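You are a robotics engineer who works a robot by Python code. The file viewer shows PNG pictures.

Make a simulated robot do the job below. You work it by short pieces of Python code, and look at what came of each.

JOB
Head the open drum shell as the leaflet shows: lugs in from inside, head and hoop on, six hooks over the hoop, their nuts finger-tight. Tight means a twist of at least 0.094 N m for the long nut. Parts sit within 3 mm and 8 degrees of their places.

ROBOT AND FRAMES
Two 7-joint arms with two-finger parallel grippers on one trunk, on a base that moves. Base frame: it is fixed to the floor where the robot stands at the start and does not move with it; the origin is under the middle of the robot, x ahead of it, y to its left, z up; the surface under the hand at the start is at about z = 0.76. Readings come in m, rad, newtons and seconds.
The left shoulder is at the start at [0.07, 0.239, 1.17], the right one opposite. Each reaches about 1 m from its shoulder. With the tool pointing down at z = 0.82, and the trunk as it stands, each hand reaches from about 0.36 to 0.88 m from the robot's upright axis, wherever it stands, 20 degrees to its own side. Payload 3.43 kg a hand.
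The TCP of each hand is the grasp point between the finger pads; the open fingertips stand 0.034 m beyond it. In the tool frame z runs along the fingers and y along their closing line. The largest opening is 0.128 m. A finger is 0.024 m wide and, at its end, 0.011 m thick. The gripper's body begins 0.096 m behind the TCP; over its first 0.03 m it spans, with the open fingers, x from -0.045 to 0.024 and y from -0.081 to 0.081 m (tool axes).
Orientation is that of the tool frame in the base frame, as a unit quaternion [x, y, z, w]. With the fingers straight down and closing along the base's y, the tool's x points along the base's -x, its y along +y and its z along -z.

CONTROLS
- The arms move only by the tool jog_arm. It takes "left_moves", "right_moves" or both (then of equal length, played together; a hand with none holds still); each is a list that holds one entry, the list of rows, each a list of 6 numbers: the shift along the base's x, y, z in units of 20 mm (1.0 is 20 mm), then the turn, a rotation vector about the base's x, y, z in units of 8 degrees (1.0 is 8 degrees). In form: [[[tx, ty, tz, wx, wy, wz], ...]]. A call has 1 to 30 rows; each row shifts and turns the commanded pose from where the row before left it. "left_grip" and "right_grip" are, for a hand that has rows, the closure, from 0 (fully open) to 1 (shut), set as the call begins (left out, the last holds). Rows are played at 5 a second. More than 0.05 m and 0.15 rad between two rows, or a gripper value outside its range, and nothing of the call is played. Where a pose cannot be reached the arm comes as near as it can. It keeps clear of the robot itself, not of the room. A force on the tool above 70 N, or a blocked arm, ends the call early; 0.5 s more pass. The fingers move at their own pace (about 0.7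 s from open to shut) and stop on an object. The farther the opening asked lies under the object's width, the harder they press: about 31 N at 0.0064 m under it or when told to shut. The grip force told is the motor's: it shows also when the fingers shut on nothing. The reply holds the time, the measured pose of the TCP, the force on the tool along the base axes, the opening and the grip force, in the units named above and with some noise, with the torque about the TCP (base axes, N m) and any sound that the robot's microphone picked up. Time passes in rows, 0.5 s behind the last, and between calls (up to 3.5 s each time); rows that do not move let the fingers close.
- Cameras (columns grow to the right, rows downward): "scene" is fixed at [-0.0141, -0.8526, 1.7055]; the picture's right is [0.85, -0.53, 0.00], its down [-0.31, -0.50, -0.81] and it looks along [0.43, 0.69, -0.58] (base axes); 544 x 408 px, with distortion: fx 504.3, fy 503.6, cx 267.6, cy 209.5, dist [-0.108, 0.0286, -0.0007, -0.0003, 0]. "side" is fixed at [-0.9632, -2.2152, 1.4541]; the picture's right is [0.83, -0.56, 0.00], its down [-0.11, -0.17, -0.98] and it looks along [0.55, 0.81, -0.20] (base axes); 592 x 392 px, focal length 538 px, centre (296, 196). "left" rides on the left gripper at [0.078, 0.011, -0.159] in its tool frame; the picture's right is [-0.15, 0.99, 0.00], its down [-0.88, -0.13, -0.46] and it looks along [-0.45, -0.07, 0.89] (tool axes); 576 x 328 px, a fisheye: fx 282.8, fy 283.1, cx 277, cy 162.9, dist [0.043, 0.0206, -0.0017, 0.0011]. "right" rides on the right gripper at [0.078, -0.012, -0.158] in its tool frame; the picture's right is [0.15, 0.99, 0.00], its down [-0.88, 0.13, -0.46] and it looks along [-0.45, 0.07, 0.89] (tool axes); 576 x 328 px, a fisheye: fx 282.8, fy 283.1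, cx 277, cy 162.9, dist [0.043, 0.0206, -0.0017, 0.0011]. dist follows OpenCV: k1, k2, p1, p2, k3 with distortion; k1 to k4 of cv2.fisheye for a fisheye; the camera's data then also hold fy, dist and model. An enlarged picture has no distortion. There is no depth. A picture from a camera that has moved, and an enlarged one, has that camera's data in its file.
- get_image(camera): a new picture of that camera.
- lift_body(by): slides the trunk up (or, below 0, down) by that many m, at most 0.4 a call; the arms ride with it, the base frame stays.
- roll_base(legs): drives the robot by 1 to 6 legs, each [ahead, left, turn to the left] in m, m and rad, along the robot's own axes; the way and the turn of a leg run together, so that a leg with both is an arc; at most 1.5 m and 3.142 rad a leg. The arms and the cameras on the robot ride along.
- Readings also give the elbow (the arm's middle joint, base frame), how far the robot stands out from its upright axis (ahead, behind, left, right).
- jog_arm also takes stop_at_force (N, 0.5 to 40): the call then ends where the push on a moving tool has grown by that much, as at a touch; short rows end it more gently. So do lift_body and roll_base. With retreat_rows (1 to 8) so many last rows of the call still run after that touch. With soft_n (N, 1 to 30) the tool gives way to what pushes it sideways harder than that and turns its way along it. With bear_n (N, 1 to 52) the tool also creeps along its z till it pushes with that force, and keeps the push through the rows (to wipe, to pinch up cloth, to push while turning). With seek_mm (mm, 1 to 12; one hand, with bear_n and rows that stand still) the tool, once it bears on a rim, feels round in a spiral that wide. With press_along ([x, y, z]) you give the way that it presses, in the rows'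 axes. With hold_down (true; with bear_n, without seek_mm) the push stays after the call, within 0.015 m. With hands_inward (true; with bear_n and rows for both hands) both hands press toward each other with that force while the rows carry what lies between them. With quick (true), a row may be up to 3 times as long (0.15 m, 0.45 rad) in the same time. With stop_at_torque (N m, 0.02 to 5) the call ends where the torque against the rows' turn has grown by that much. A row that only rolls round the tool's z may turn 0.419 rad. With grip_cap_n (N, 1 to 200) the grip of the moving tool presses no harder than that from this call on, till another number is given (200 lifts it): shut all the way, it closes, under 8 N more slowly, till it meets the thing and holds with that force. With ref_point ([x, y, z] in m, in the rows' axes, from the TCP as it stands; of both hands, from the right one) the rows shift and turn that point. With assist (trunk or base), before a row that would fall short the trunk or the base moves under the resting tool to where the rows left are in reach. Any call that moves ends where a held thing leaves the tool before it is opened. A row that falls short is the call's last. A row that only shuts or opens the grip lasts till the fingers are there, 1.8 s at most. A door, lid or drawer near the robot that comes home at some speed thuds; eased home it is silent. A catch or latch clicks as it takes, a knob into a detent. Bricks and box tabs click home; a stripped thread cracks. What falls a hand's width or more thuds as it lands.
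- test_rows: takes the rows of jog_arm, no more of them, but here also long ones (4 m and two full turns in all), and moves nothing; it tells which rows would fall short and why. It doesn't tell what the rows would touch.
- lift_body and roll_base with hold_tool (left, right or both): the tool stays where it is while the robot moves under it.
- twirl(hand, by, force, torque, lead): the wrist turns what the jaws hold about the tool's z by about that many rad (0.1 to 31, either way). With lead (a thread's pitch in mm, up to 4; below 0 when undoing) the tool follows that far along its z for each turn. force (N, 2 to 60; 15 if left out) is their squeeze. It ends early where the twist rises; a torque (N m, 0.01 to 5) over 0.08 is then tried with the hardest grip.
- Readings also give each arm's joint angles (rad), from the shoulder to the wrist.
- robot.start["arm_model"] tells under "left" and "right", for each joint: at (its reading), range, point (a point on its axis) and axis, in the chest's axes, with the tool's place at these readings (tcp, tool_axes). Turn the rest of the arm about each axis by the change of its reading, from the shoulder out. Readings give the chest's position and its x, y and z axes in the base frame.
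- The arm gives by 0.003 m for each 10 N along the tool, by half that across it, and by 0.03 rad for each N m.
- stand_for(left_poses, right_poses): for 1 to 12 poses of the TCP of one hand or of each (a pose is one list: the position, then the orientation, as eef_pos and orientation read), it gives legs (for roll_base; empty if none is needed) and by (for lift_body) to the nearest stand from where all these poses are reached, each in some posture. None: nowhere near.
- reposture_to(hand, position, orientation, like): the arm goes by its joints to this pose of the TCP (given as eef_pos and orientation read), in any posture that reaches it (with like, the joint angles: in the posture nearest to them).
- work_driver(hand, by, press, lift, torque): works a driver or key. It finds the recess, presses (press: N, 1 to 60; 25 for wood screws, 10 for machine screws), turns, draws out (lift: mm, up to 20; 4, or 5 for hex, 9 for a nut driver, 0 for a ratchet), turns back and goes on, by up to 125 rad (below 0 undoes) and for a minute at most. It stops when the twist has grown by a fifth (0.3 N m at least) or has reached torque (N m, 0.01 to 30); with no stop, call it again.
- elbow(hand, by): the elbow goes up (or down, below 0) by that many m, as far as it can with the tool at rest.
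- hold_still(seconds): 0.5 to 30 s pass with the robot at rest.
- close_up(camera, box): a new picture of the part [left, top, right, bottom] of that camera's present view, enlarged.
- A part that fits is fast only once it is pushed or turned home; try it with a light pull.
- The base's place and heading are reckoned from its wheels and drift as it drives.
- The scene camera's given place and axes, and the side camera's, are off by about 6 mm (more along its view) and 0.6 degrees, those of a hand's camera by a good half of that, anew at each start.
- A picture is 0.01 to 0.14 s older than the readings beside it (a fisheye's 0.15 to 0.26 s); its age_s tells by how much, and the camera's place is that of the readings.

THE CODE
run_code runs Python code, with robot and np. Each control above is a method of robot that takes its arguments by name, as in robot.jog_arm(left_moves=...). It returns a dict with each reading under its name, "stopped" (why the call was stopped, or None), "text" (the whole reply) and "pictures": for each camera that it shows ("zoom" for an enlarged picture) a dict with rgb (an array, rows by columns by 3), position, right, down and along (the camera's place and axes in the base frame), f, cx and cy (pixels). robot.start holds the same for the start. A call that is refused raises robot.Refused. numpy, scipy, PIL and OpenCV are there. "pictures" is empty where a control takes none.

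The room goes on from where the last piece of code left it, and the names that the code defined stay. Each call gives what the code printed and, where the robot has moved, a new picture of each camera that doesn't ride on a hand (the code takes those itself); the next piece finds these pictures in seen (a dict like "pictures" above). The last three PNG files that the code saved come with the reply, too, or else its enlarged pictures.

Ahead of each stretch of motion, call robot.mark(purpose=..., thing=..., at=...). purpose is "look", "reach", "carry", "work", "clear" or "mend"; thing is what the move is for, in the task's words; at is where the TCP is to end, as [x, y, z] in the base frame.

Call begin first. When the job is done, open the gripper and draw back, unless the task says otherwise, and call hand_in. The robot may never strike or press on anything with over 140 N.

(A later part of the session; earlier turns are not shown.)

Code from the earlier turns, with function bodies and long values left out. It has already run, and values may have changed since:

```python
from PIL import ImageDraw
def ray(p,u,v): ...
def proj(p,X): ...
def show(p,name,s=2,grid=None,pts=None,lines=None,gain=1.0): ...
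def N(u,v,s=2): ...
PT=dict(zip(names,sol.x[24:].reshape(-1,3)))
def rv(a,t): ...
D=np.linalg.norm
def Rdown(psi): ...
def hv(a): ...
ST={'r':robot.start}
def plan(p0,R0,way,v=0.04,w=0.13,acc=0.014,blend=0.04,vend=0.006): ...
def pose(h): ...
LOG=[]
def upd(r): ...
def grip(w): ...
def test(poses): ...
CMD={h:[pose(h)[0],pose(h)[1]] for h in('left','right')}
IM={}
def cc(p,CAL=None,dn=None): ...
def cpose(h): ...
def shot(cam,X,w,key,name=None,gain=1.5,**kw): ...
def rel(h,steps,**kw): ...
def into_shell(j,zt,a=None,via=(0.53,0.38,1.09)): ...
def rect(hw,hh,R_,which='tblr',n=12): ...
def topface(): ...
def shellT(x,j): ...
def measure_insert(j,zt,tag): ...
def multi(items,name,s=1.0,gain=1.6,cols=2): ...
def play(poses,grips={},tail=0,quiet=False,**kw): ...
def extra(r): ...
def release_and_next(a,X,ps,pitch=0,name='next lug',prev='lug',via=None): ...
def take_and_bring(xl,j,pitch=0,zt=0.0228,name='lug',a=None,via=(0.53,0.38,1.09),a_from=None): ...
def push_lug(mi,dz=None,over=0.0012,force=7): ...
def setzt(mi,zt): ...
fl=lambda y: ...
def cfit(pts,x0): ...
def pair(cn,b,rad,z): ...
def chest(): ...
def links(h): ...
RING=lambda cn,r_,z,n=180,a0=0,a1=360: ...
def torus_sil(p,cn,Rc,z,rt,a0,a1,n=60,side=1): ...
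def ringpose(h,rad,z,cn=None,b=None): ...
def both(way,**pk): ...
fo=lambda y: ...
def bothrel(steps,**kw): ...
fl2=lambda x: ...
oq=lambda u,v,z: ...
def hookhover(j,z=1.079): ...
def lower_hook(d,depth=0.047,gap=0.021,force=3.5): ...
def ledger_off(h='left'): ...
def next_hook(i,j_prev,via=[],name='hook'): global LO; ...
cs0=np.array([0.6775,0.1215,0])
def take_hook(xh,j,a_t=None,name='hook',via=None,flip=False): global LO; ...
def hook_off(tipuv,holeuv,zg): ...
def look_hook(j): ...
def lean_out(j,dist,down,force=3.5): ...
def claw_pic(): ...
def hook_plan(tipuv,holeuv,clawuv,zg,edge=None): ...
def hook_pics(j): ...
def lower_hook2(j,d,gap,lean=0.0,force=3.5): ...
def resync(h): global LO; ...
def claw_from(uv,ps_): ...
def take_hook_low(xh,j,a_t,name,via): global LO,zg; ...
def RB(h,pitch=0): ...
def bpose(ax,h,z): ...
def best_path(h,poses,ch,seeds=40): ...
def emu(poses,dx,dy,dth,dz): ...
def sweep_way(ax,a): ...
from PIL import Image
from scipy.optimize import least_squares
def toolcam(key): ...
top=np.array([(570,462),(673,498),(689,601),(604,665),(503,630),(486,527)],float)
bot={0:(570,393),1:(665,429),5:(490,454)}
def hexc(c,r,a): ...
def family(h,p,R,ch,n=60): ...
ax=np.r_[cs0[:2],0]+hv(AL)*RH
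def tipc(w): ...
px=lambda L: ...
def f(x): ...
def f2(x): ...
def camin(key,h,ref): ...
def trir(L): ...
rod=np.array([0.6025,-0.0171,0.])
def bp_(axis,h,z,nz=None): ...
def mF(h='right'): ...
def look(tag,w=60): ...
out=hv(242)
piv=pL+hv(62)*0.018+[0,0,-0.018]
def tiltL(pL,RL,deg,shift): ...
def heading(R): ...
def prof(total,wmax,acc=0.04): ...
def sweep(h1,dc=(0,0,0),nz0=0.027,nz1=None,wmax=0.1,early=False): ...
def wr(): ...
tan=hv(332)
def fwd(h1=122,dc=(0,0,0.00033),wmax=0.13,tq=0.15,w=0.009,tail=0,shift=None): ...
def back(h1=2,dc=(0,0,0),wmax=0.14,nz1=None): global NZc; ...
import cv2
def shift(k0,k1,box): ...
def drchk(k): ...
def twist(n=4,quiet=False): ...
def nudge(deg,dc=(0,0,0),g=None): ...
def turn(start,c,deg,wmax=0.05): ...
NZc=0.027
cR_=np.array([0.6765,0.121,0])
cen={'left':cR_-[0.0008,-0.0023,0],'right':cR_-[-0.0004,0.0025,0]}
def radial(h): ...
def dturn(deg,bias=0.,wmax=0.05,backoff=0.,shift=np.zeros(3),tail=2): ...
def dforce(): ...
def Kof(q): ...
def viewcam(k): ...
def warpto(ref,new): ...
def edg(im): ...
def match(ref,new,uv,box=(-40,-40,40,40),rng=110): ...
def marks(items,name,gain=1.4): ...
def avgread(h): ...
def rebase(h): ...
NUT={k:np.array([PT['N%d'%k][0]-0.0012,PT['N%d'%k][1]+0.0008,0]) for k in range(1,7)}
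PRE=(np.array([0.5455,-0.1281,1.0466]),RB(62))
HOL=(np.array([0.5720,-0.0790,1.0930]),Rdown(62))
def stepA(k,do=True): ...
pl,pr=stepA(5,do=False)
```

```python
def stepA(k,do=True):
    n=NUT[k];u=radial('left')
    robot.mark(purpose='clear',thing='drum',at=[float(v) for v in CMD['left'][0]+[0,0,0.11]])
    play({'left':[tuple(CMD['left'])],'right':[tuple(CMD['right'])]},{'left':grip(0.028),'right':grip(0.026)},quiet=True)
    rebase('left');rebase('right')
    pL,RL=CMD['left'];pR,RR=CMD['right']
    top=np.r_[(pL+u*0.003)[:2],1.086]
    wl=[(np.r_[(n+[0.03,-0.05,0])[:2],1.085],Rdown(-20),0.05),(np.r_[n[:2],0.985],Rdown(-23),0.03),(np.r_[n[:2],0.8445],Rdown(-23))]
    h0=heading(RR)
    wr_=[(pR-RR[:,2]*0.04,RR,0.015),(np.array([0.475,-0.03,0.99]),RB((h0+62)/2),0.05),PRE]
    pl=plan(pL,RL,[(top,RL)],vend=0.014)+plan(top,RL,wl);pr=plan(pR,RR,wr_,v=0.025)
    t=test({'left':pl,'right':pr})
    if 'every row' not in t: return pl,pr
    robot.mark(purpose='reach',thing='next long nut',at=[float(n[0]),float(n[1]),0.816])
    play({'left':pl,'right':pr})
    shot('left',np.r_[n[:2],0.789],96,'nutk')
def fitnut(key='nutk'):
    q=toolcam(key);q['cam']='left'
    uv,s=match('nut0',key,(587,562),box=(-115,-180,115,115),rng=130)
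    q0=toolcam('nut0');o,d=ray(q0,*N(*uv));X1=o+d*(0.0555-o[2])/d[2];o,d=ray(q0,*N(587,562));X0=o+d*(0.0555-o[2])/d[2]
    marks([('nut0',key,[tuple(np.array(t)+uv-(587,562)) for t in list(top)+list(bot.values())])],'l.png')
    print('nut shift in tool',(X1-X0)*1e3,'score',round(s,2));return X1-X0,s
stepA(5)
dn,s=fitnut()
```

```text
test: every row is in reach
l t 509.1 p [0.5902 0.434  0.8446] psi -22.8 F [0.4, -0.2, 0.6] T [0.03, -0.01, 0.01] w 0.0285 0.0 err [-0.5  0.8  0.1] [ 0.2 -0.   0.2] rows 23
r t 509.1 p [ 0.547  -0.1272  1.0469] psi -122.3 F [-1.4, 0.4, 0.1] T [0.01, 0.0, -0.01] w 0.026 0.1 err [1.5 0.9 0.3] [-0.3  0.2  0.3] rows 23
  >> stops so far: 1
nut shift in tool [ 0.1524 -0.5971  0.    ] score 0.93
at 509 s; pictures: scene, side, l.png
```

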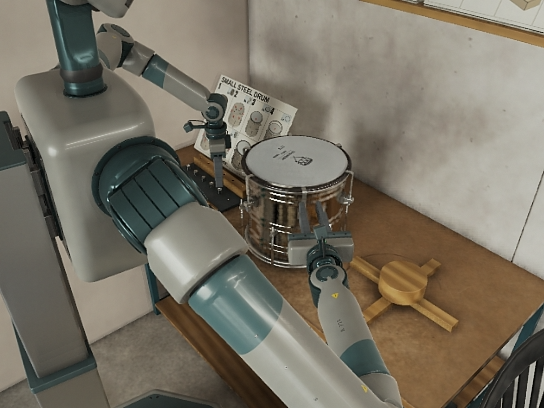

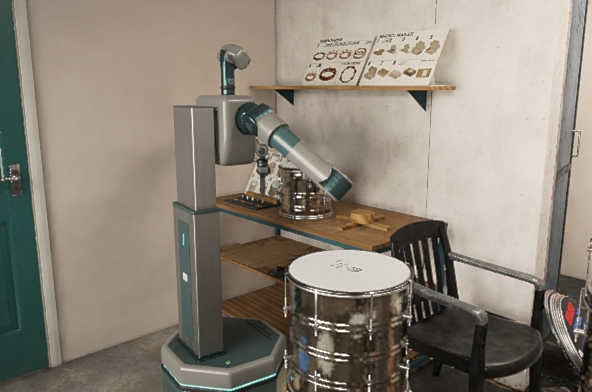

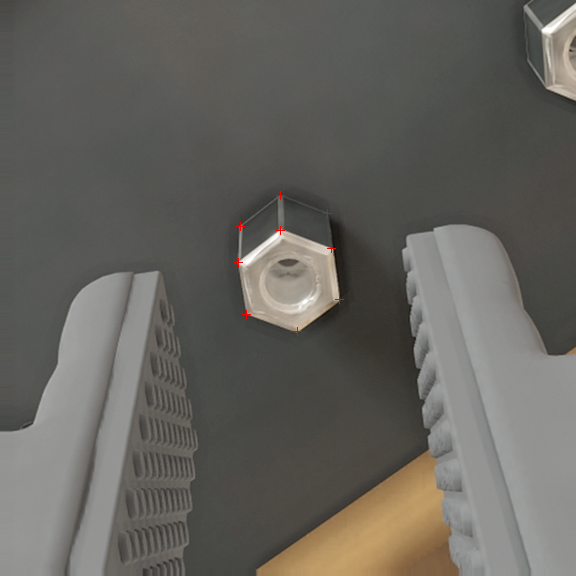

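```python
def stepB(dn,k):
    d=CMD['left'][1]@np.array([dn[0],dn[1],0]);dz=np.array([0,0,-0.0285])
    rel('left',[d*0.7+dz*0.35,d+dz*0.7,d+dz*0.92,d+dz],quiet=True)
    r=play({'left':[tuple(CMD['left'])]},{'left':1.0})
    if not 0.0112<r['left_gripper_width']<0.013: print('grip?');return
    pL,RL=CMD['left']
    wl=[(np.r_[pL[:2],0.90],RL,0.04),(np.array([0.585,0.37,1.105]),Rdown(-12),0.06),(np.r_[(HOL[0]+hv(80)*0.08)[:2],1.103],Rdown(55),0.04),HOL]
    pl=plan(pL,RL,wl);t=test({'left':pl})
    if 'every row' not in t: return
    print([(round(p[1],2),round(p[2],3)) for p,R in pl if 0.2<p[1]<0.36])
    robot.mark(purpose='carry',thing='long nut (to the right hand)',at=[float(v) for v in HOL[0]])
    play({'left':pl})
    X=pose('left')[0]-[0,0,0.036]
    shot('right',X,96,'hk_r');shot('left',X-hv(62)*0.015,110,'hk_l')
def fitho():
    qr=toolcam('ho_r0');ql=toolcam('ho_l0')
    Rl,Rr=IM['hk_l']['R'],IM['hk_r']['R']
    fr_=[((437,583),(-150,-110,15,25)),((652,620),(-15,-110,170,25)),((562,472),(-80,-70,80,40)),((528,718),(-95,-70,100,15))]
    fl_=[((377,524),(-150,-110,25,25)),((761,466),(-25,-110,150,25)),((611,744),(-70,-90,70,150))]
    mr=[match('ho_r0','hk_r',uv,b) for uv,b in fr_];ml=[match('ho_l0','hk_l',uv,b) for uv,b in fl_]
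    print('scores',[round(m[1],2) for m in mr+ml])
    def solve(R_,L_,Rl,Rr):
        Rrl=Rr.T@Rl
        def f(x):
            t=x[:3];L2R=lambda X:X@Rrl.T+t;R2L=lambda X:(X-t)@Rrl
            nut=np.array([[x[3]+0.0074,0,x[4]],[x[3]+0.0074,0,x[4]+0.0168]])
            lt=L2R(tipc(0.012));lt=lt[np.argsort(lt[:,1])];rt=R2L(tipc(0.0259));rt=rt[np.argsort(rt[:,1])]
            return np.r_[(proj(qr,lt)-px(R_[:2])).ravel(),(proj(qr,L2R(nut))-px(R_[2:])).ravel(),(proj(ql,rt)-px(L_[:2])).ravel(),(proj(ql,nut[:1])-px(L_[2:])).ravel()]
        o=least_squares(f,[0.048,0,0.056,0,0.027],x_scale=1e-3)
        return Rrl@np.array([o.x[3],0,o.x[4]])+o.x[:3],(tipc(0.012)@Rrl.T+o.x[:3])[:,0].min(),np.abs(o.fun).max()
    n0,g0,e0=solve([f[0] for f in fr_],[f[0] for f in fl_],IM['ho_l0']['R'],IM['ho_r0']['R'])
    n1,g1,e1=solve([m[0] for m in mr],[m[0] for m in ml],Rl,Rr)
    print('nut top in right tool',n1*1e3,'ref',n0*1e3,'left tips x %.1f ref %.1f'%(g1*1e3,g0*1e3),'res',round(e1,1),round(e0,1))
    marks([('ho_r0','hk_r',[m[0] for m in mr]),('ho_l0','hk_l',[m[0] for m in ml])],'r.png')
    return np.array([0.0006+g1-g0,-0.0005+n1[1]-n0[1],0.0296+n1[2]-n0[2]]),0.0206+(n1[0]-g1)-(n0[0]-g0)
stepB(dn,5)
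dho,NT=fitho();print(dho*1e3,NT)
```

```text
l t 510.9 p [0.5886 0.4329 0.8148] psi -22.8 F [-0.03, -0.19, -0.27] T [-0.02, -0.02, 0.0] w 0.012 31.1 err [-1.8  0.2 -1.2] [ 0.2 -0.   0.2] rows 1
  >> stops so far: 1
test: every row is in reach
[(np.float64(0.33), np.float64(1.102)), (np.float64(0.29), np.float64(1.105)), (np.float64(0.26), np.float64(1.104)), (np.float64(0.22), np.float64(1.104))]
l t 516.1 p [ 0.571  -0.0803  1.0938] psi 62.1 F [0.1, -0.3, -0.5] T [0.01, -0.01, -0.01] w 0.012 31.1 err [-1.  -1.3  0.8] [-0.   0.3  0.1] rows 21
  >> stops so far: 1
scores [0.75, 0.88, 0.94, 0.58, 0.93, 0.91, 0.81]
nut top in right tool [21.9022 -1.8169 55.826 ] ref [21.1746 -0.5332 56.5412] left tips x 14.1 ref 14.0 res 1.8 2.4
[ 0.7215 -1.7837 28.8848] 0.021206066315439653
at 516 s; pictures: scene, side, r.png
```

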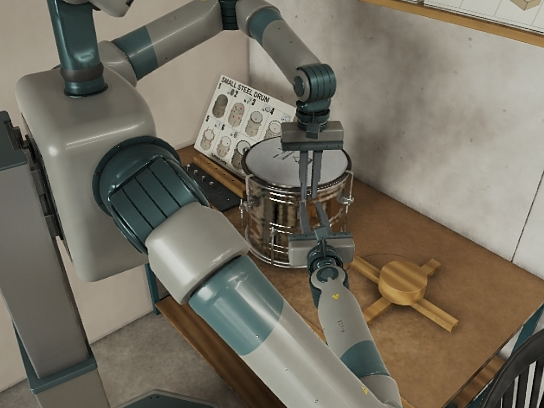

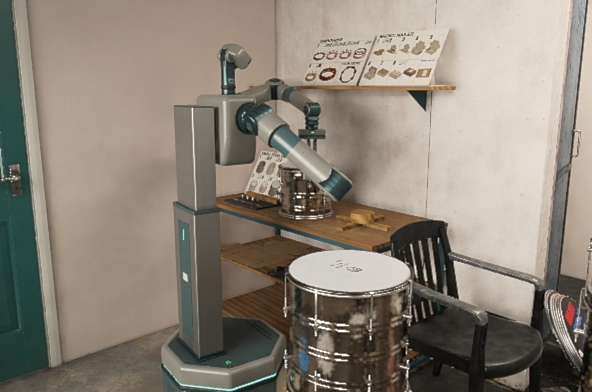

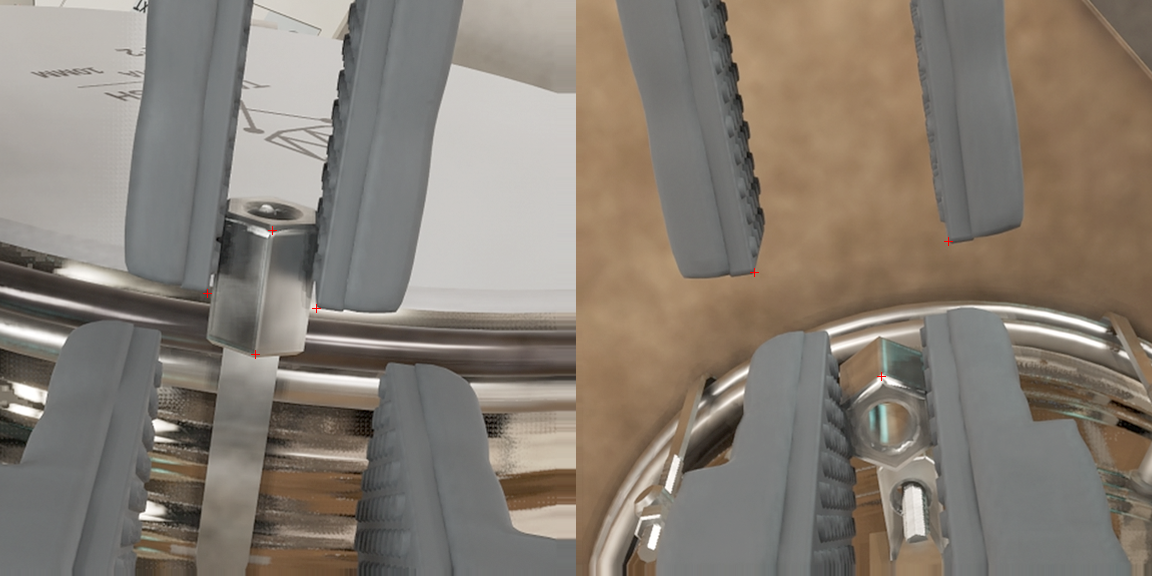

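```python
def planeshift(ref,new,uv,box,zt,rng=150):
    m,s=match(ref,new,uv,box,rng);q=toolcam(ref)
    o,d=ray(q,*N(*m));X1=o+d*(zt-o[2])/d[2];o,d=ray(q,*N(*uv));X0=o+d*(zt-o[2])/d[2]
    return X1-X0,s,m
def stepC(dho):
    d=CMD['right'][1]@dho
    robot.mark(purpose='reach',thing='long nut (hand over)',at=[float(v) for v in CMD['right'][0]+d])
    lat=d-CMD['right'][1][:,2]*dho[2];fw=d-lat
    r=rel('right',[lat*0.8+fw*0.25,lat+fw*0.6,lat+fw*0.88,d],stop_at_force=6,quiet=True)
    if r['stopped']: print(r['stopped']);return False
    r=play({'right':[tuple(CMD['right'])]},{'right':1.0})
    if not 0.0112<r['right_gripper_width']<0.013: print('grip?');return False
    play({'left':[tuple(CMD['left'])]},{'left':grip(0.026)},quiet=True)
    shot('left',np.r_[ax[:2],0.98],96,'lgk')
    dc_,s1,m1=planeshift('lg_l0','lgk',(654,1057),(-85,-110,85,25),0.065)
    dh_,s2,m2=planeshift('lg_l0','lgk',(574,437),(-65,-60,70,50),0.147)
    RL=CMD['left'][1];print('claw shift',RL@dc_*1e3,round(s1,2),'hole shift',RL@dh_*1e3,round(s2,2))
    marks([('lg_l0','lgk',[m1,m2])],'a.png')
    return RL@dc_,RL@dh_,min(s1,s2)
def stepD(dclaw,dhole):
    global rod,NZc
    NZc=0.027
    pL,RL=CMD['left'];pR,RR=CMD['right']
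    HL=pL+[0.0268,0.0555,0]+dclaw*[1,1,0]
    pl=[(pL,RL)]+plan(pL,RL,[(np.r_[HL[:2],pL[2]-0.004],RL,0.018),(np.r_[HL[:2],pL[2]-0.021],RL)])
    tgt=pR+np.array([0.5547-0.5579,-0.0192+0.1024,0.8979-1.0449])+dhole*[1,1,0]-[0,0,NT-0.0206]
    rod=np.array([0.6025,-0.0171,0])+(avgread('left')-[0.5718,-0.079,1.0931])*[1,1,0]+dhole*[1,1,0]
    pr=plan(pR,RR,[bp_(rod+hv(225)*0.06,25,0.925)+(0.06,),(tgt,RB(2))])
    t=test({'left':pl,'right':pr})
    if 'every row' not in t: return
    robot.mark(purpose='carry',thing='long nut (to its hook)',at=[float(v) for v in tgt])
    play({'left':pl,'right':pr})
    shot('right',np.r_[rod[:2],0.925],80,'ik_r');shot('left',np.r_[rod[:2],0.975],110,'ik_l')
def fitin():
    fr_=[((760,254),(-60,-45,125,200)),((572,628),(-70,-90,70,30)),((567,815),(-140,-45,135,80)),((238,470),(-120,-130,100,25))]
    fl_=[((575,420),(-80,-40,75,30)),((724,339),(-70,-75,70,70)),((641,1019),(-80,-100,80,25))]
    mr=[match('in_r0','ik_r',uv,b) for uv,b in fr_];ml=[match('in_l0','ik_l',uv,b) for uv,b in fl_]
    print('scores',[round(m[1],2) for m in mr+ml])
    marks([('in_r0','ik_r',[m[0] for m in mr]),('in_l0','ik_l',[m[0] for m in ml])],'r.png')
    qr=toolcam('in_r0');ql=toolcam('in_l0');Rr,Rl=IM['ik_r']['R'],IM['ik_l']['R']
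    def pl_(q,uv,z): o,d=ray(q,*N(*uv));return o+d*(z-o[2])/d[2]
    # lug relative to the nut, sideways, from the left camera (heights known)
    dl=(pl_(ql,ml[0][0],0.126)-pl_(ql,fl_[0][0],0.126))-(pl_(ql,ml[1][0],0.1515)-pl_(ql,fl_[1][0],0.1515))
    dl=Rr.T@Rl@dl
    dz=dl[2]
    dlug=pl_(qr,mr[0][0],0.038+dz)-pl_(qr,fr_[0][0],0.038);dtip=pl_(qr,mr[1][0],0.0467+dz)-pl_(qr,fr_[1][0],0.0467)
    dnut=pl_(qr,mr[2][0],0.027)-pl_(qr,fr_[2][0],0.027);dboss=pl_(qr,mr[3][0],0.0437+dz)-pl_(qr,fr_[3][0],0.0437)
    dclaw=pl_(ql,ml[2][0],0.0439)-pl_(ql,fl_[2][0],0.0439)
    tip=np.array([0.0039,-0.0003,0.0197])+dtip-dnut
    lugout=(dlug-dboss)[1]/0.866
    print('left cam lug shift',dl*1e3,'lug',dlug*1e3,'nut',dnut*1e3,'-> tip from nut',tip*1e3,'lug out vs first %.1f'%(lugout*1e3),'rod in hole %.1f'%((dtip-dlug)[1]/0.866*1e3),'claw',dclaw*1e3)
    return tip,dclaw,lugout,(dtip-dlug)[1]/0.866
res=stepC(dho)
if res and res[2]>0.5 and D(res[0])<0.01 and D(res[1])<0.01:
    stepD(res[0],res[1]);fin=fitin()
```

```text
r t 519.4 p [ 0.5578 -0.1007  1.0464] psi -148.8 F [0.23, -0.26, -0.17] T [-0.09, 0.04, -0.01] w 0.012 31.4 err [ 0.3  1.1 -0.9] [-0.1  0.1  0.3] rows 1
  >> stops so far: 1
claw shift [ 2.3838 -4.1904 -0.    ] 0.86 hole shift [ 3.2267 -3.8359  0.    ] 0.85
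test: every row is in reach
l t 523.6 p [ 0.6003 -0.0274  1.0717] psi 62.1 F [1.0, -0.3, 0.2] T [-0.01, 0.01, -0.01] w 0.0262 0.0 err [-0.9  0.3 -0.3] [0.  0.4 0.1] rows 11
r t 523.6 p [ 0.5589 -0.0221  0.8993] psi 154.5 F [-0.9, 0.5, -0.3] T [0.0, -0.03, 0.01] w 0.012 30.9 err [ 1.4  0.3 -0.4] [0.1 0.2 0.2] rows 11
  >> stops so far: 1
scores [0.94, 0.89, 0.79, 0.88, 0.92, 0.88, 0.9]
left cam lug shift [-0.0019 -0.5086  0.6061] lug [ 0.7271 -0.6017  0.6061] nut [ 0.8939 -0.0364  0.    ] -> tip from nut [ 3.5692 -1.1798 20.3061] lug out vs first 1.0 rod in hole -0.4 claw [-1.6905 -0.052   0.    ]
at 524 s; pictures: scene, side, a.png, r.png
```

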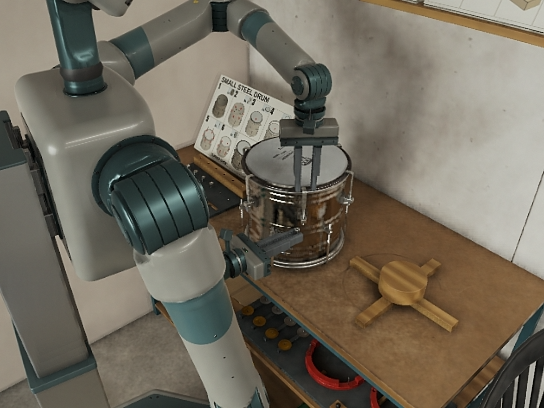

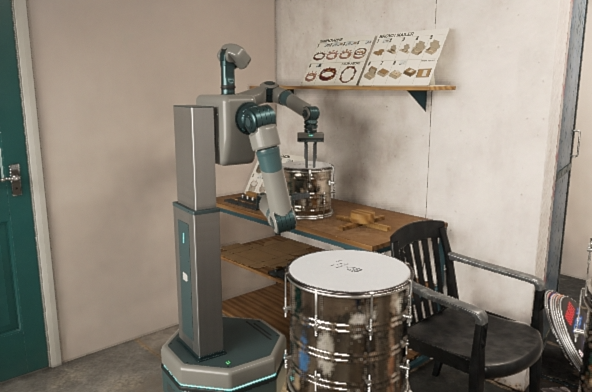

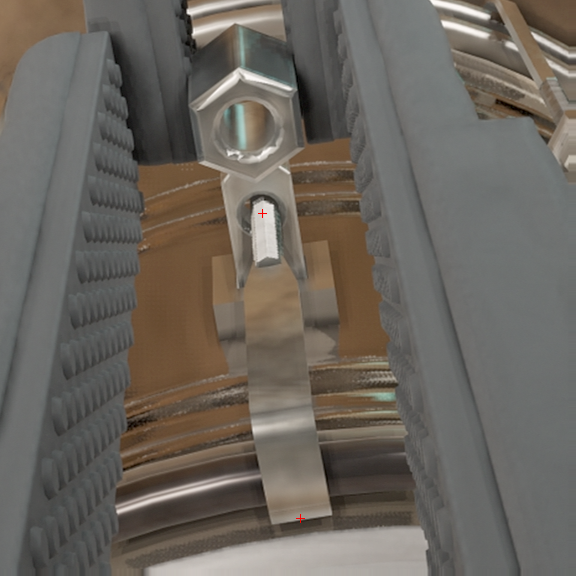

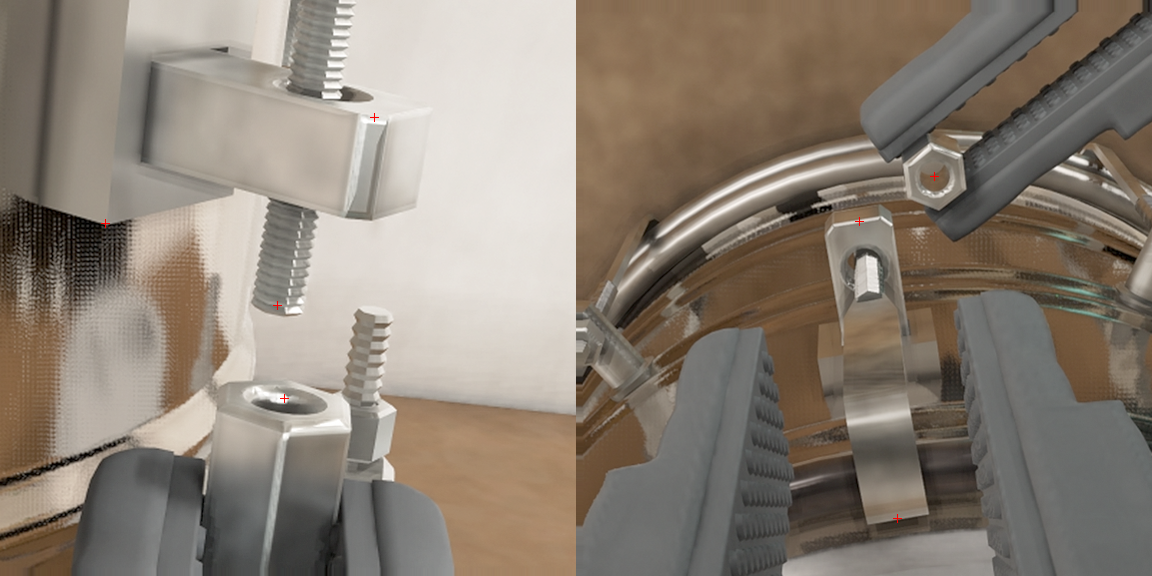

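```python
def stepE(fin):
    tip,dclaw,lugout,rodoff=fin
    dl=CMD['left'][1]@np.array([dclaw[0]*0.7,0.0004+dclaw[1],0.028]);dr=CMD['right'][1]@np.array([tip[0]-0.003,tip[1]-0.0006,tip[2]])
    fr=[0.3,0.65,0.9,1.0]
    robot.mark(purpose='carry',thing='long nut (left hand steadies the hook)',at=[float(v) for v in CMD['right'][0]+dr])
    hz=dl*[1,1,0]
    r=play({'left':[(CMD['left'][0]+hz*min(1,t*2)+(dl-hz)*t,CMD['left'][1]) for t in fr],'right':[(CMD['right'][0]+dr*t,CMD['right'][1]) for t in fr]},stop_at_force=6,quiet=True)
    if r['stopped']: print(r['stopped']);return
    play({'left':[tuple(CMD['left'])]},{'left':1.0})
    return fitunder()
def fitunder():
    shot('right',np.r_[rod[:2],0.925],60,'uk_r');shot('left',np.r_[rod[:2],0.935],60,'uk_l');shot('scene',np.r_[rod[:2],0.93],45,'uk_s')
    fr_=[((540,580),(-85,-130,90,28)),((566,658),(-150,-25,150,110))]
    fs_=[((551,320),(-22,-110,28,10)),((548,470),(-52,-12,52,60))]
    mr=[match('in_r1','uk_r',uv,b,rng=90) for uv,b in fr_];ms=[match('in_s1','uk_s',uv,b,rng=90) for uv,b in fs_]
    marks([('in_r1','uk_r',[m[0] for m in mr]),('in_s1','uk_s',[m[0] for m in ms])],'r.png')
    e=(mr[0][0]-fr_[0][0])-(mr[1][0]-fr_[1][0]);es=(ms[0][0]-fs_[0][0])-(ms[1][0]-fs_[1][0])
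    dy=-0.00125+(e[0]*0.99+e[1]*0.14)*0.0000353;up=(-e[1]*0.99+e[0]*0.14)*0.0000353
    left_=0.0003-es[0]*0.000106
    dz=(-0.56*dy-left_)/0.83
    gap=0.0027+up/0.956-(dz-0.0005)*0.3
    print('scores',[round(m[1],2) for m in mr+ms],'rod from nut: y %.2f z %.2f gap %.2f'%(dy*1e3,dz*1e3,gap*1e3))
    return dy,dz,gap
und=stepE(fin)
```

```text
l t 525.9 p [ 0.6002 -0.0268  1.0462] psi 62.1 F [-0.04, 0.03, -0.07] T [-0.02, 0.0, 0.01] w 0.0093 30.2 err [-1.2 -0.3  2.2] [0.  0.4 0.1] rows 1
  >> stops so far: 1
scores [0.83, 0.94, 0.94, 0.92] rod from nut: y -0.14 z 0.10 gap 2.53
at 526 s; pictures: scene, side, r.png
```

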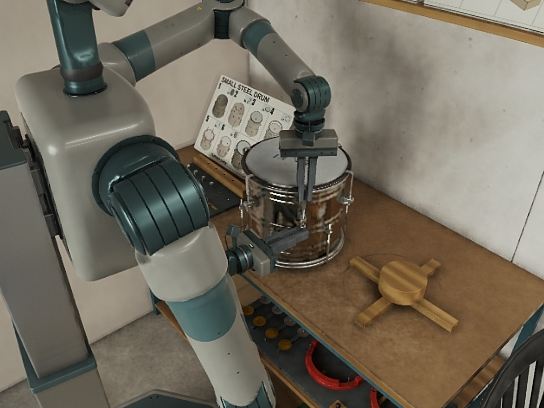

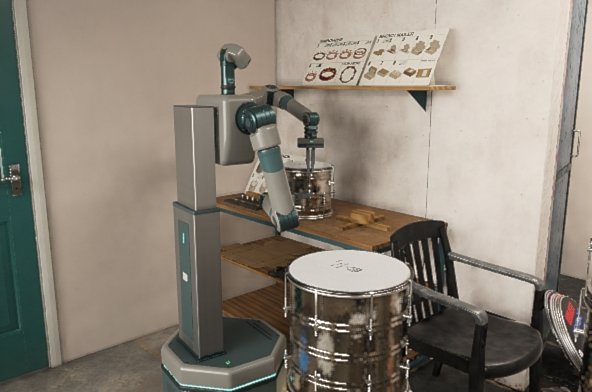

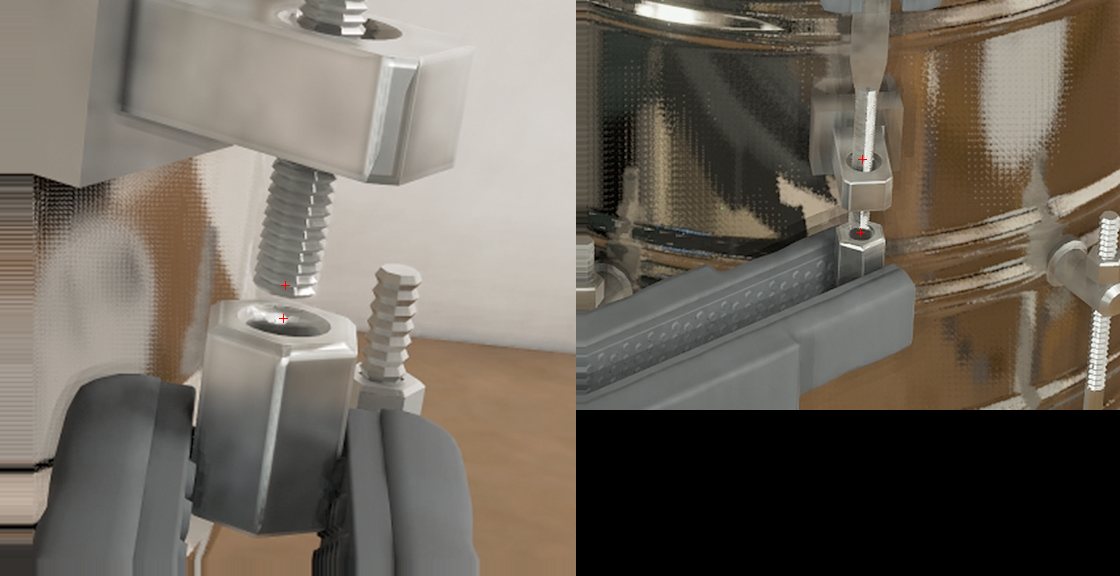

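```python
def stepF(und,outL=0.001,tilt=0.7,outR=0.0023):
    global piv
    dy,dz,gap=und;pL,RL=CMD['left'];pR,RR=CMD['right'];piv=pL+hv(62)*0.018+[0,0,-0.018]
    lat=RR@np.array([0,dy,dz]);tot=gap+0.0092+0.0025
    zs=[0.001,gap,gap+0.0015,gap+0.0035,gap+0.006,gap+0.008,gap+0.0098,gap+0.011,tot];fs=[0,0,0,0.15,0.45,0.75,1,1,1]
    PL=[tiltL(pL,RL,tilt*f_,out*outL*f_+[0,0,-0.0011*f_]) for f_ in fs]
    PR=[(pR+lat+out*outR*f_+[0,0,z],RR) for f_,z in zip(fs,zs)]
    robot.mark(purpose='work',thing='long nut (onto its hook)',at=[float(v) for v in PR[-1][0]])
    r=play({'left':PL,'right':PR},tail=2,quiet=True);wr()
    shot('right',np.r_[rod[:2],0.927],60,'f1')
    return r
def stepG():
    PR=sweep(122,(0,0,0.0004),wmax=0.11,early=True)
    robot.mark(purpose='work',thing='long nut (run it up)',at=[float(v) for v in PR[-1][0]])
    play({'left':[tuple(CMD['left'])]*len(PR),'right':PR},tail=2,quiet=True);wr();F0=mF().copy()
    shot('right',np.r_[rod[:2],0.927],60,'f2')
    pR,RR=CMD['right']
    play({'left':[tuple(CMD['left'])]*2,'right':[(pR-[0,0,z],RR) for z in(0.002,0.004)]},tail=2,quiet=True);wr()
    shot('right',np.r_[rod[:2],0.927],60,'f3')
    return F0,mF().copy()
r=stepF(und)
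ok=2.0<mF('left')[2]<6.5 and D(mF()[:2])<4
if ok:
    FF=stepG();multi([cc(IM[k]) for k in('f1','f2','f3')],'r.png',s=0.667,gain=1.4,cols=3)
else: show(cc(IM['f1']),'r.png',s=1,gain=1.4)
```

```text
t 529 hd 2.2  Fr out -0.2 tan -0.2 z -0.3 | Tz(nut) -0.07 Tpitch 0.10 Troll 0.08 | Fl out -0.3 tan 0.5 z 4.8 Tl [-0.01, 0.02, -0.03] w 0.012 err [-0.3  1.4 -0.7] 
t 534 hd 122.2  Fr out 0.5 tan -1.8 z -0.6 | Tz(nut) -0.03 Tpitch 0.25 Troll -0.09 | Fl out -0.8 tan 1.9 z 5.9 Tl [0.05, -0.16, 0.0] w 0.012 err [0.7 0.1 0.2] 
t 535 hd 122.2  Fr out 1.7 tan -2.4 z 0.4 | Tz(nut) -0.02 Tpitch 0.09 Troll -0.05 | Fl out -2.0 tan 2.5 z 1.6 Tl [0.12, -0.19, 0.01] w 0.012 err [1.4 0.2 1.8]
at 535 s; pictures: scene, side, r.png
```

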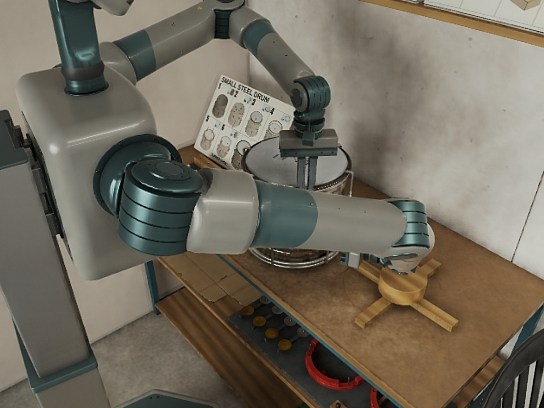

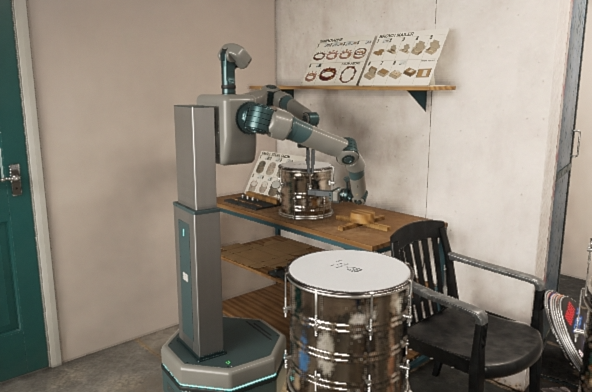

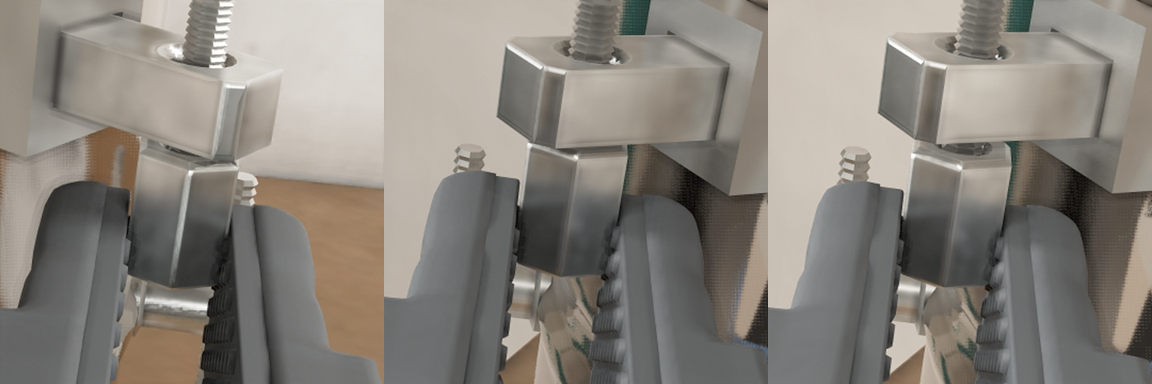

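```python
print(ST['r']['right_joint angles'],ST['r']['right_elbow'])
for l in LOG[-8:]: print(l['clock'],l['right_joint angles'])
pR,RR=CMD['right'];c_=-tan*0.0012+out*0.0007
play({'left':[tuple(CMD['left'])]*2,'right':[(pR+c_*t-[0,0,0.0028*t],RR) for t in(0.55,1)]},tail=2,quiet=True);wr()
shot('right',np.r_[rod[:2],0.927],60,'f4');multi([cc(IM[k]) for k in('f3','f4')],'r.png',s=1,gain=1.4)
PR=sweep(2,wmax=0.14);test({'right':PR})
```

```text
[1.262, 0.222, -2.339, 0.939, -2.752, -1.463, 0.716] [0.5469, -0.3715, 1.1619]
519.4 [0.606, 0.922, -1.269, 2.262, -0.909, -0.18, -1.4]
520.0 [0.604, 0.922, -1.267, 2.264, -0.911, -0.178, -1.4]
523.6 [0.152, 0.206, -1.278, 1.848, -1.326, -1.265, -1.698]
525.3 [0.188, 0.195, -1.269, 1.819, -1.295, -1.257, -1.689]
525.9 [0.188, 0.195, -1.269, 1.819, -1.295, -1.257, -1.689]
529.1 [0.187, 0.197, -1.26, 1.866, -1.274, -1.262, -1.737]
534.0 [1.271, 0.227, -2.34, 0.956, -2.754, -1.452, 0.716]
534.9 [1.262, 0.222, -2.339, 0.939, -2.752, -1.463, 0.716]
t 536 hd 122.0  Fr out -0.7 tan -0.5 z 8.8 | Tz(nut) -0.02 Tpitch -0.13 Troll 0.05 | Fl out -2.2 tan 3.3 z 0.8 Tl [0.16, -0.12, -0.05] w 0.012 err [2.3 0.6 4.2] 
test: every row is in reach
at 536 s; pictures: scene, side, r.png
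```

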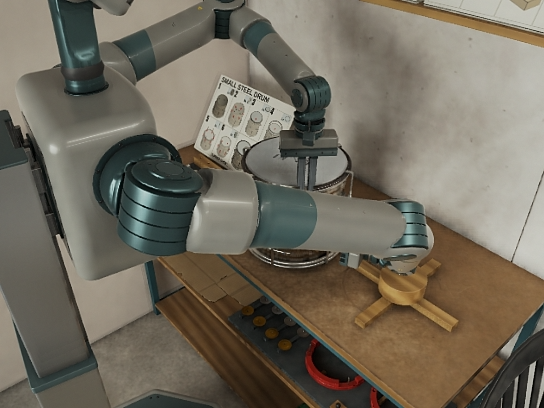

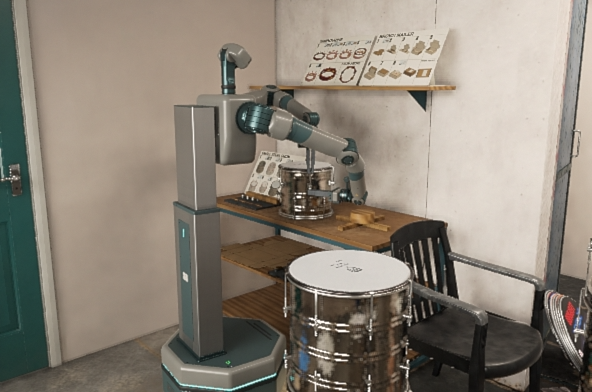

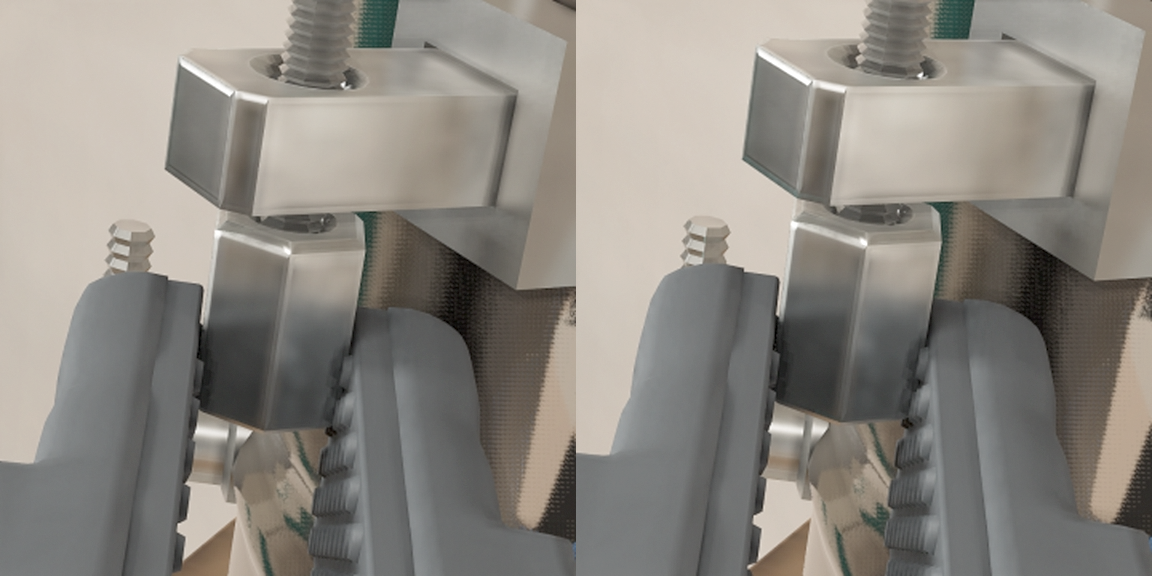

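```python
pR,RR=CMD['right']
robot.mark(purpose='work',thing='long nut 2 (run it up)',at=[float(v) for v in pR])
play({'right':[(pR+[0,0,0.0015],RR),(pR+[0,0,0.0028],RR)]},quiet=True);wr()
back(nz1=0.0285,wmax=0.13);wr();print(ST['r']['right_joint angles'],ST['r']['right_elbow'])
shot('right',np.r_[rod[:2],0.927],60,'g0');marks([('s4r','s4r',[]),('s4r','g0',[])],'r.png')
```

```text
t 536 hd 122.2  Fr out -0.6 tan 0.0 z 4.3 | Tz(nut) 0.02 Tpitch -0.10 Troll 0.05 | Fl out -2.3 tan 2.5 z 2.9 Tl [0.04, -0.16, -0.06] w 0.012 err [2.1 1.5 1.7] 
t 542 hd 2.4  Fr out -0.3 tan 0.6 z 0.1 | Tz(nut) -0.01 Tpitch 0.02 Troll -0.01 | Fl out -2.3 tan 0.1 z 1.7 Tl [0.03, -0.1, -0.05] w 0.0202 err [2.1 0.7 0.5] 
[0.147, 0.188, -1.22, 1.859, -1.304, -1.215, -1.742] [0.2229, -0.3498, 0.8918]
at 542 s; pictures: scene, side, r.png
```

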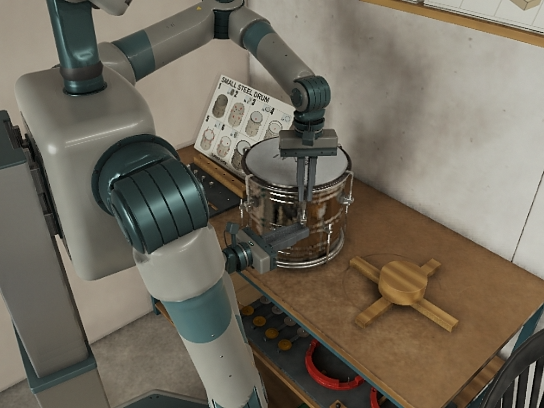

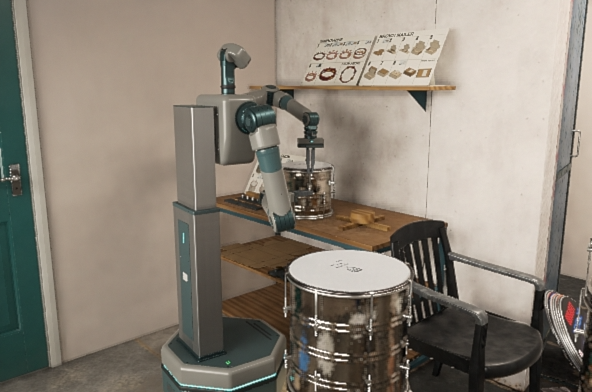

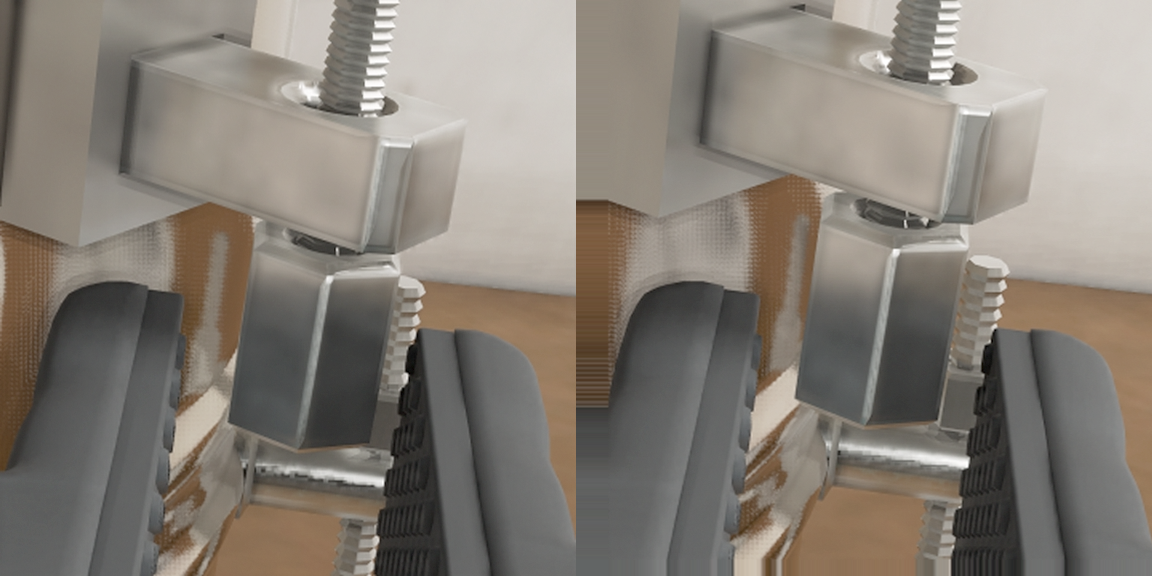

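```python
def nutoff(key='gk'):
    shot('right',pose('right')[0]+pose('right')[1]@np.array([0.018,0,0.0285]),60,key)
    m,s=match('s4r',key,(600,898),box=(-150,-190,150,25),rng=130);e=m-np.array([600,898])
    y=0.0011+(e[0]*0.99+e[1]*0.14)*0.0000345;up=(-e[1]*0.99+e[0]*0.14)*0.0000345/0.94
    return y,up,s
def runup(n0,n1,wmax=0.13,w=0.009,tq=0.18,ytar=-0.0001,first_back=True):
    for k in range(n0,n1+1):
        if first_back or k>n0:
            F=mF();dc=np.zeros(3)
            ft=F@tan;fo=F@out+0.8
            dc=np.clip(ft*0.0003,-0.0006,0.0006)*tan*(abs(ft)>0.7)+np.clip(fo*0.0002,-0.0005,0.0005)*out*(abs(fo)>0.8)
            back(dc=dc)
        y,up,s=nutoff()
        if s<0.55 or abs(y)>0.0025 or abs(up)>0.004: print('check',y,up,s);show(cc(IM['gk']),'r.png',s=1,gain=1.4);return False
        sh=CMD['right'][1]@np.array([np.clip((up-0.0003)*0.8,-0.001,0.0015),np.clip((y-ytar)*0.6,-0.0007,0.0007),0])
        print('#%d y %.1f up %.1f s %.2f J1 %.2f'%(k,y*1e3,up*1e3,s,ST['r']['right_joint angles'][0]),end=' ')
        r=fwd(dc=(0,0,0.0003),wmax=wmax,w=w,tq=tq,shift=sh,tail=2)
        if r['stopped'] or D(mF()[:2])>5: return False
    return True
r=upd(robot.elbow(hand='right',by=-0.011));print(r['right_joint angles'],r['right_elbow'],r['stopped'],(pose('right')[0]-CMD['right'][0])*1e3)
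if r['right_joint angles'][0]<0.06:
    okk=runup(2,6,first_back=False);print(ST['r']['right_joint angles'])
    shot('right',np.r_[rod[:2],0.927],60,'g1');multi([cc(IM[k]) for k in('gk','g1')],'r.png',s=1,gain=1.4)
```

```text
[0.03, 0.134, -1.072, 1.859, -1.374, -1.061, -1.784] [0.1781, -0.3325, 0.8847] None [2.331  0.8021 0.9843]
#2 y 0.5 up 1.2 s 0.84 J1 0.03 t 548 hd 122.4  Fr out -0.2 tan -0.4 z 0.1 | Tz(nut) -0.02 Tpitch 0.05 Troll -0.04 | Fl out -2.2 tan 0.3 z 2.2 Tl [0.1, -0.13, 0.03] w 0.0124 err [ 1.8  1.6 -0.4] 
#3 y 0.5 up 1.1 s 0.87 J1 0.05 t 559 hd 122.2  Fr out -3.4 tan -2.2 z -0.6 | Tz(nut) -0.02 Tpitch 0.08 Troll 0.01 | Fl out -1.3 tan 0.7 z 1.4 Tl [0.05, -0.2, 0.02] w 0.0126 err [-0.4  1.5 -0.5] 
#4 y 0.4 up 1.2 s 0.82 J1 0.02 t 570 hd 122.3  Fr out 0.4 tan -0.5 z -1.0 | Tz(nut) -0.02 Tpitch 0.03 Troll -0.08 | Fl out -1.3 tan 0.7 z 1.4 Tl [0.05, -0.09, 0.0] w 0.0124 err [ 0.9 -0.1 -0.8] 
#5 y 0.3 up 1.1 s 0.80 J1 0.05 t 580 hd 122.0  Fr out -0.8 tan 0.5 z 1.2 | Tz(nut) -0.00 Tpitch -0.02 Troll -0.02 | Fl out -1.2 tan 0.9 z -0.1 Tl [0.12, -0.13, -0.01] w 0.0123 err [ 0.5  1.  -0.5] 
#6 y 0.5 up 1.1 s 0.80 J1 -0.03 t 590 hd 122.3  Fr out -1.1 tan 0.3 z 0.5 | Tz(nut) -0.02 Tpitch 0.00 Troll -0.02 | Fl out -1.3 tan 0.7 z 0.1 Tl [0.09, -0.07, 0.01] w 0.0122 err [ 0.8  1.5 -1.5] 
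[0.735, 0.258, -0.925, 0.946, -0.855, 1.621, -1.792]
at 590 s; pictures: scene, side, r.png
```

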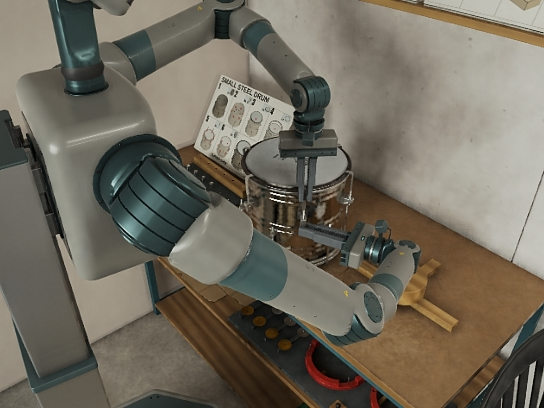

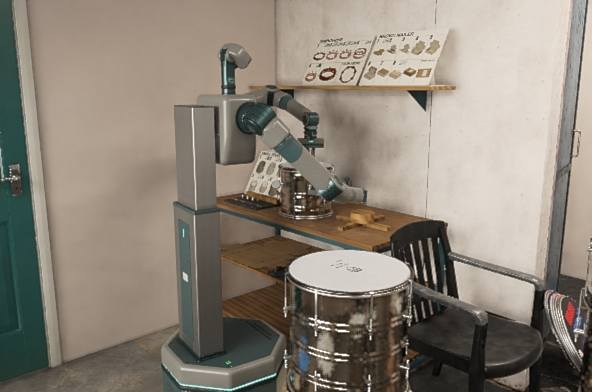

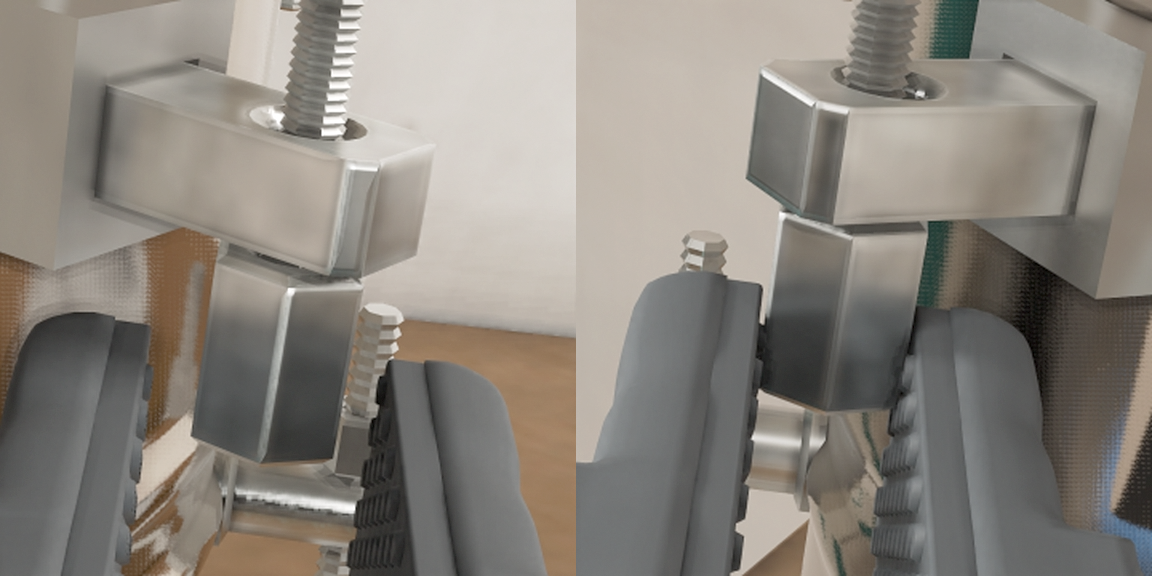

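```python
shot('scene',np.r_[cs0[:2],1.0],150,'d2a')
okk=runup(7,14,wmax=0.14);print(okk,ST['r']['right_joint angles'])
shot('right',np.r_[rod[:2],0.927],60,'g1');multi([cc(IM[k]) for k in('gk','g1')],'r.png',s=1,gain=1.4)
```

```text
#7 y 0.4 up 1.0 s 0.81 J1 0.01 t 600 hd 122.3  Fr out -0.9 tan -0.4 z 1.5 | Tz(nut) -0.00 Tpitch 0.03 Troll 0.01 | Fl out -1.2 tan 0.3 z -0.0 Tl [0.12, -0.11, 0.01] w 0.0126 err [ 1.2  2.6 -1.7] 
#8 y 0.3 up 0.6 s 0.81 J1 0.04 t 609 hd 122.2  Fr out -1.3 tan -0.8 z 1.8 | Tz(nut) -0.04 Tpitch -0.05 Troll 0.03 | Fl out -0.7 tan 1.0 z 0.1 Tl [0.12, -0.16, 0.04] w 0.0126 err [ 0.9  1.8 -2.3] 
#9 y 0.0 up 0.8 s 0.77 J1 -0.01 t 618 hd 122.0  Fr out -1.5 tan 0.1 z 1.1 | Tz(nut) -0.01 Tpitch -0.05 Troll 0.06 | Fl out -1.3 tan 0.8 z 0.1 Tl [0.11, -0.19, 0.04] w 0.0126 err [ 1.8  1.5 -2.8] 
#10 y -0.6 up 1.0 s 0.74 J1 0.02 t 628 hd 122.1  Fr out -0.1 tan -0.9 z 1.1 | Tz(nut) -0.02 Tpitch -0.00 Troll -0.05 | Fl out -0.9 tan 1.4 z -0.2 Tl [0.03, -0.16, 0.0] w 0.0124 err [ 1.4  0.9 -2.8] 
#11 y 0.2 up 0.6 s 0.74 J1 0.04 t 637 hd 122.0  Fr out -0.8 tan -0.4 z 1.3 | Tz(nut) 0.01 Tpitch -0.06 Troll -0.02 | Fl out -1.4 tan 0.9 z -0.8 Tl [0.03, -0.12, 0.01] w 0.0126 err [ 1.6  1.2 -3.2] 
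#12 y 0.5 up 0.5 s 0.72 J1 0.06 t 647 hd 122.3  Fr out -3.0 tan -2.1 z 1.3 | Tz(nut) -0.02 Tpitch -0.01 Troll -0.01 | Fl out 0.1 tan 2.1 z -0.3 Tl [0.04, -0.24, 0.02] w 0.0126 err [ 2.8  0.5 -3.3] 
#13 y 0.6 up 0.8 s 0.69 J1 0.02 t 657 hd 121.9  Fr out -3.1 tan -0.3 z 0.4 | Tz(nut) -0.06 Tpitch -0.00 Troll -0.07 | Fl out 0.5 tan 1.9 z -0.3 Tl [0.01, -0.12, 0.0] w 0.0125 err [ 2.   2.5 -3.5] 
#14 y -0.0 up 0.4 s 0.71 J1 0.04 t 667 hd 122.3  Fr out -1.2 tan -0.2 z 0.4 | Tz(nut) -0.02 Tpitch -0.01 Troll -0.01 | Fl out 1.6 tan 0.8 z -1.5 Tl [0.07, -0.18, 0.04] w 0.0126 err [ 2.5  1.2 -4.4] 
True [0.724, 0.251, -0.885, 0.955, -0.89, 1.632, -1.772]
at 667 s; pictures: scene, side, r.png
```

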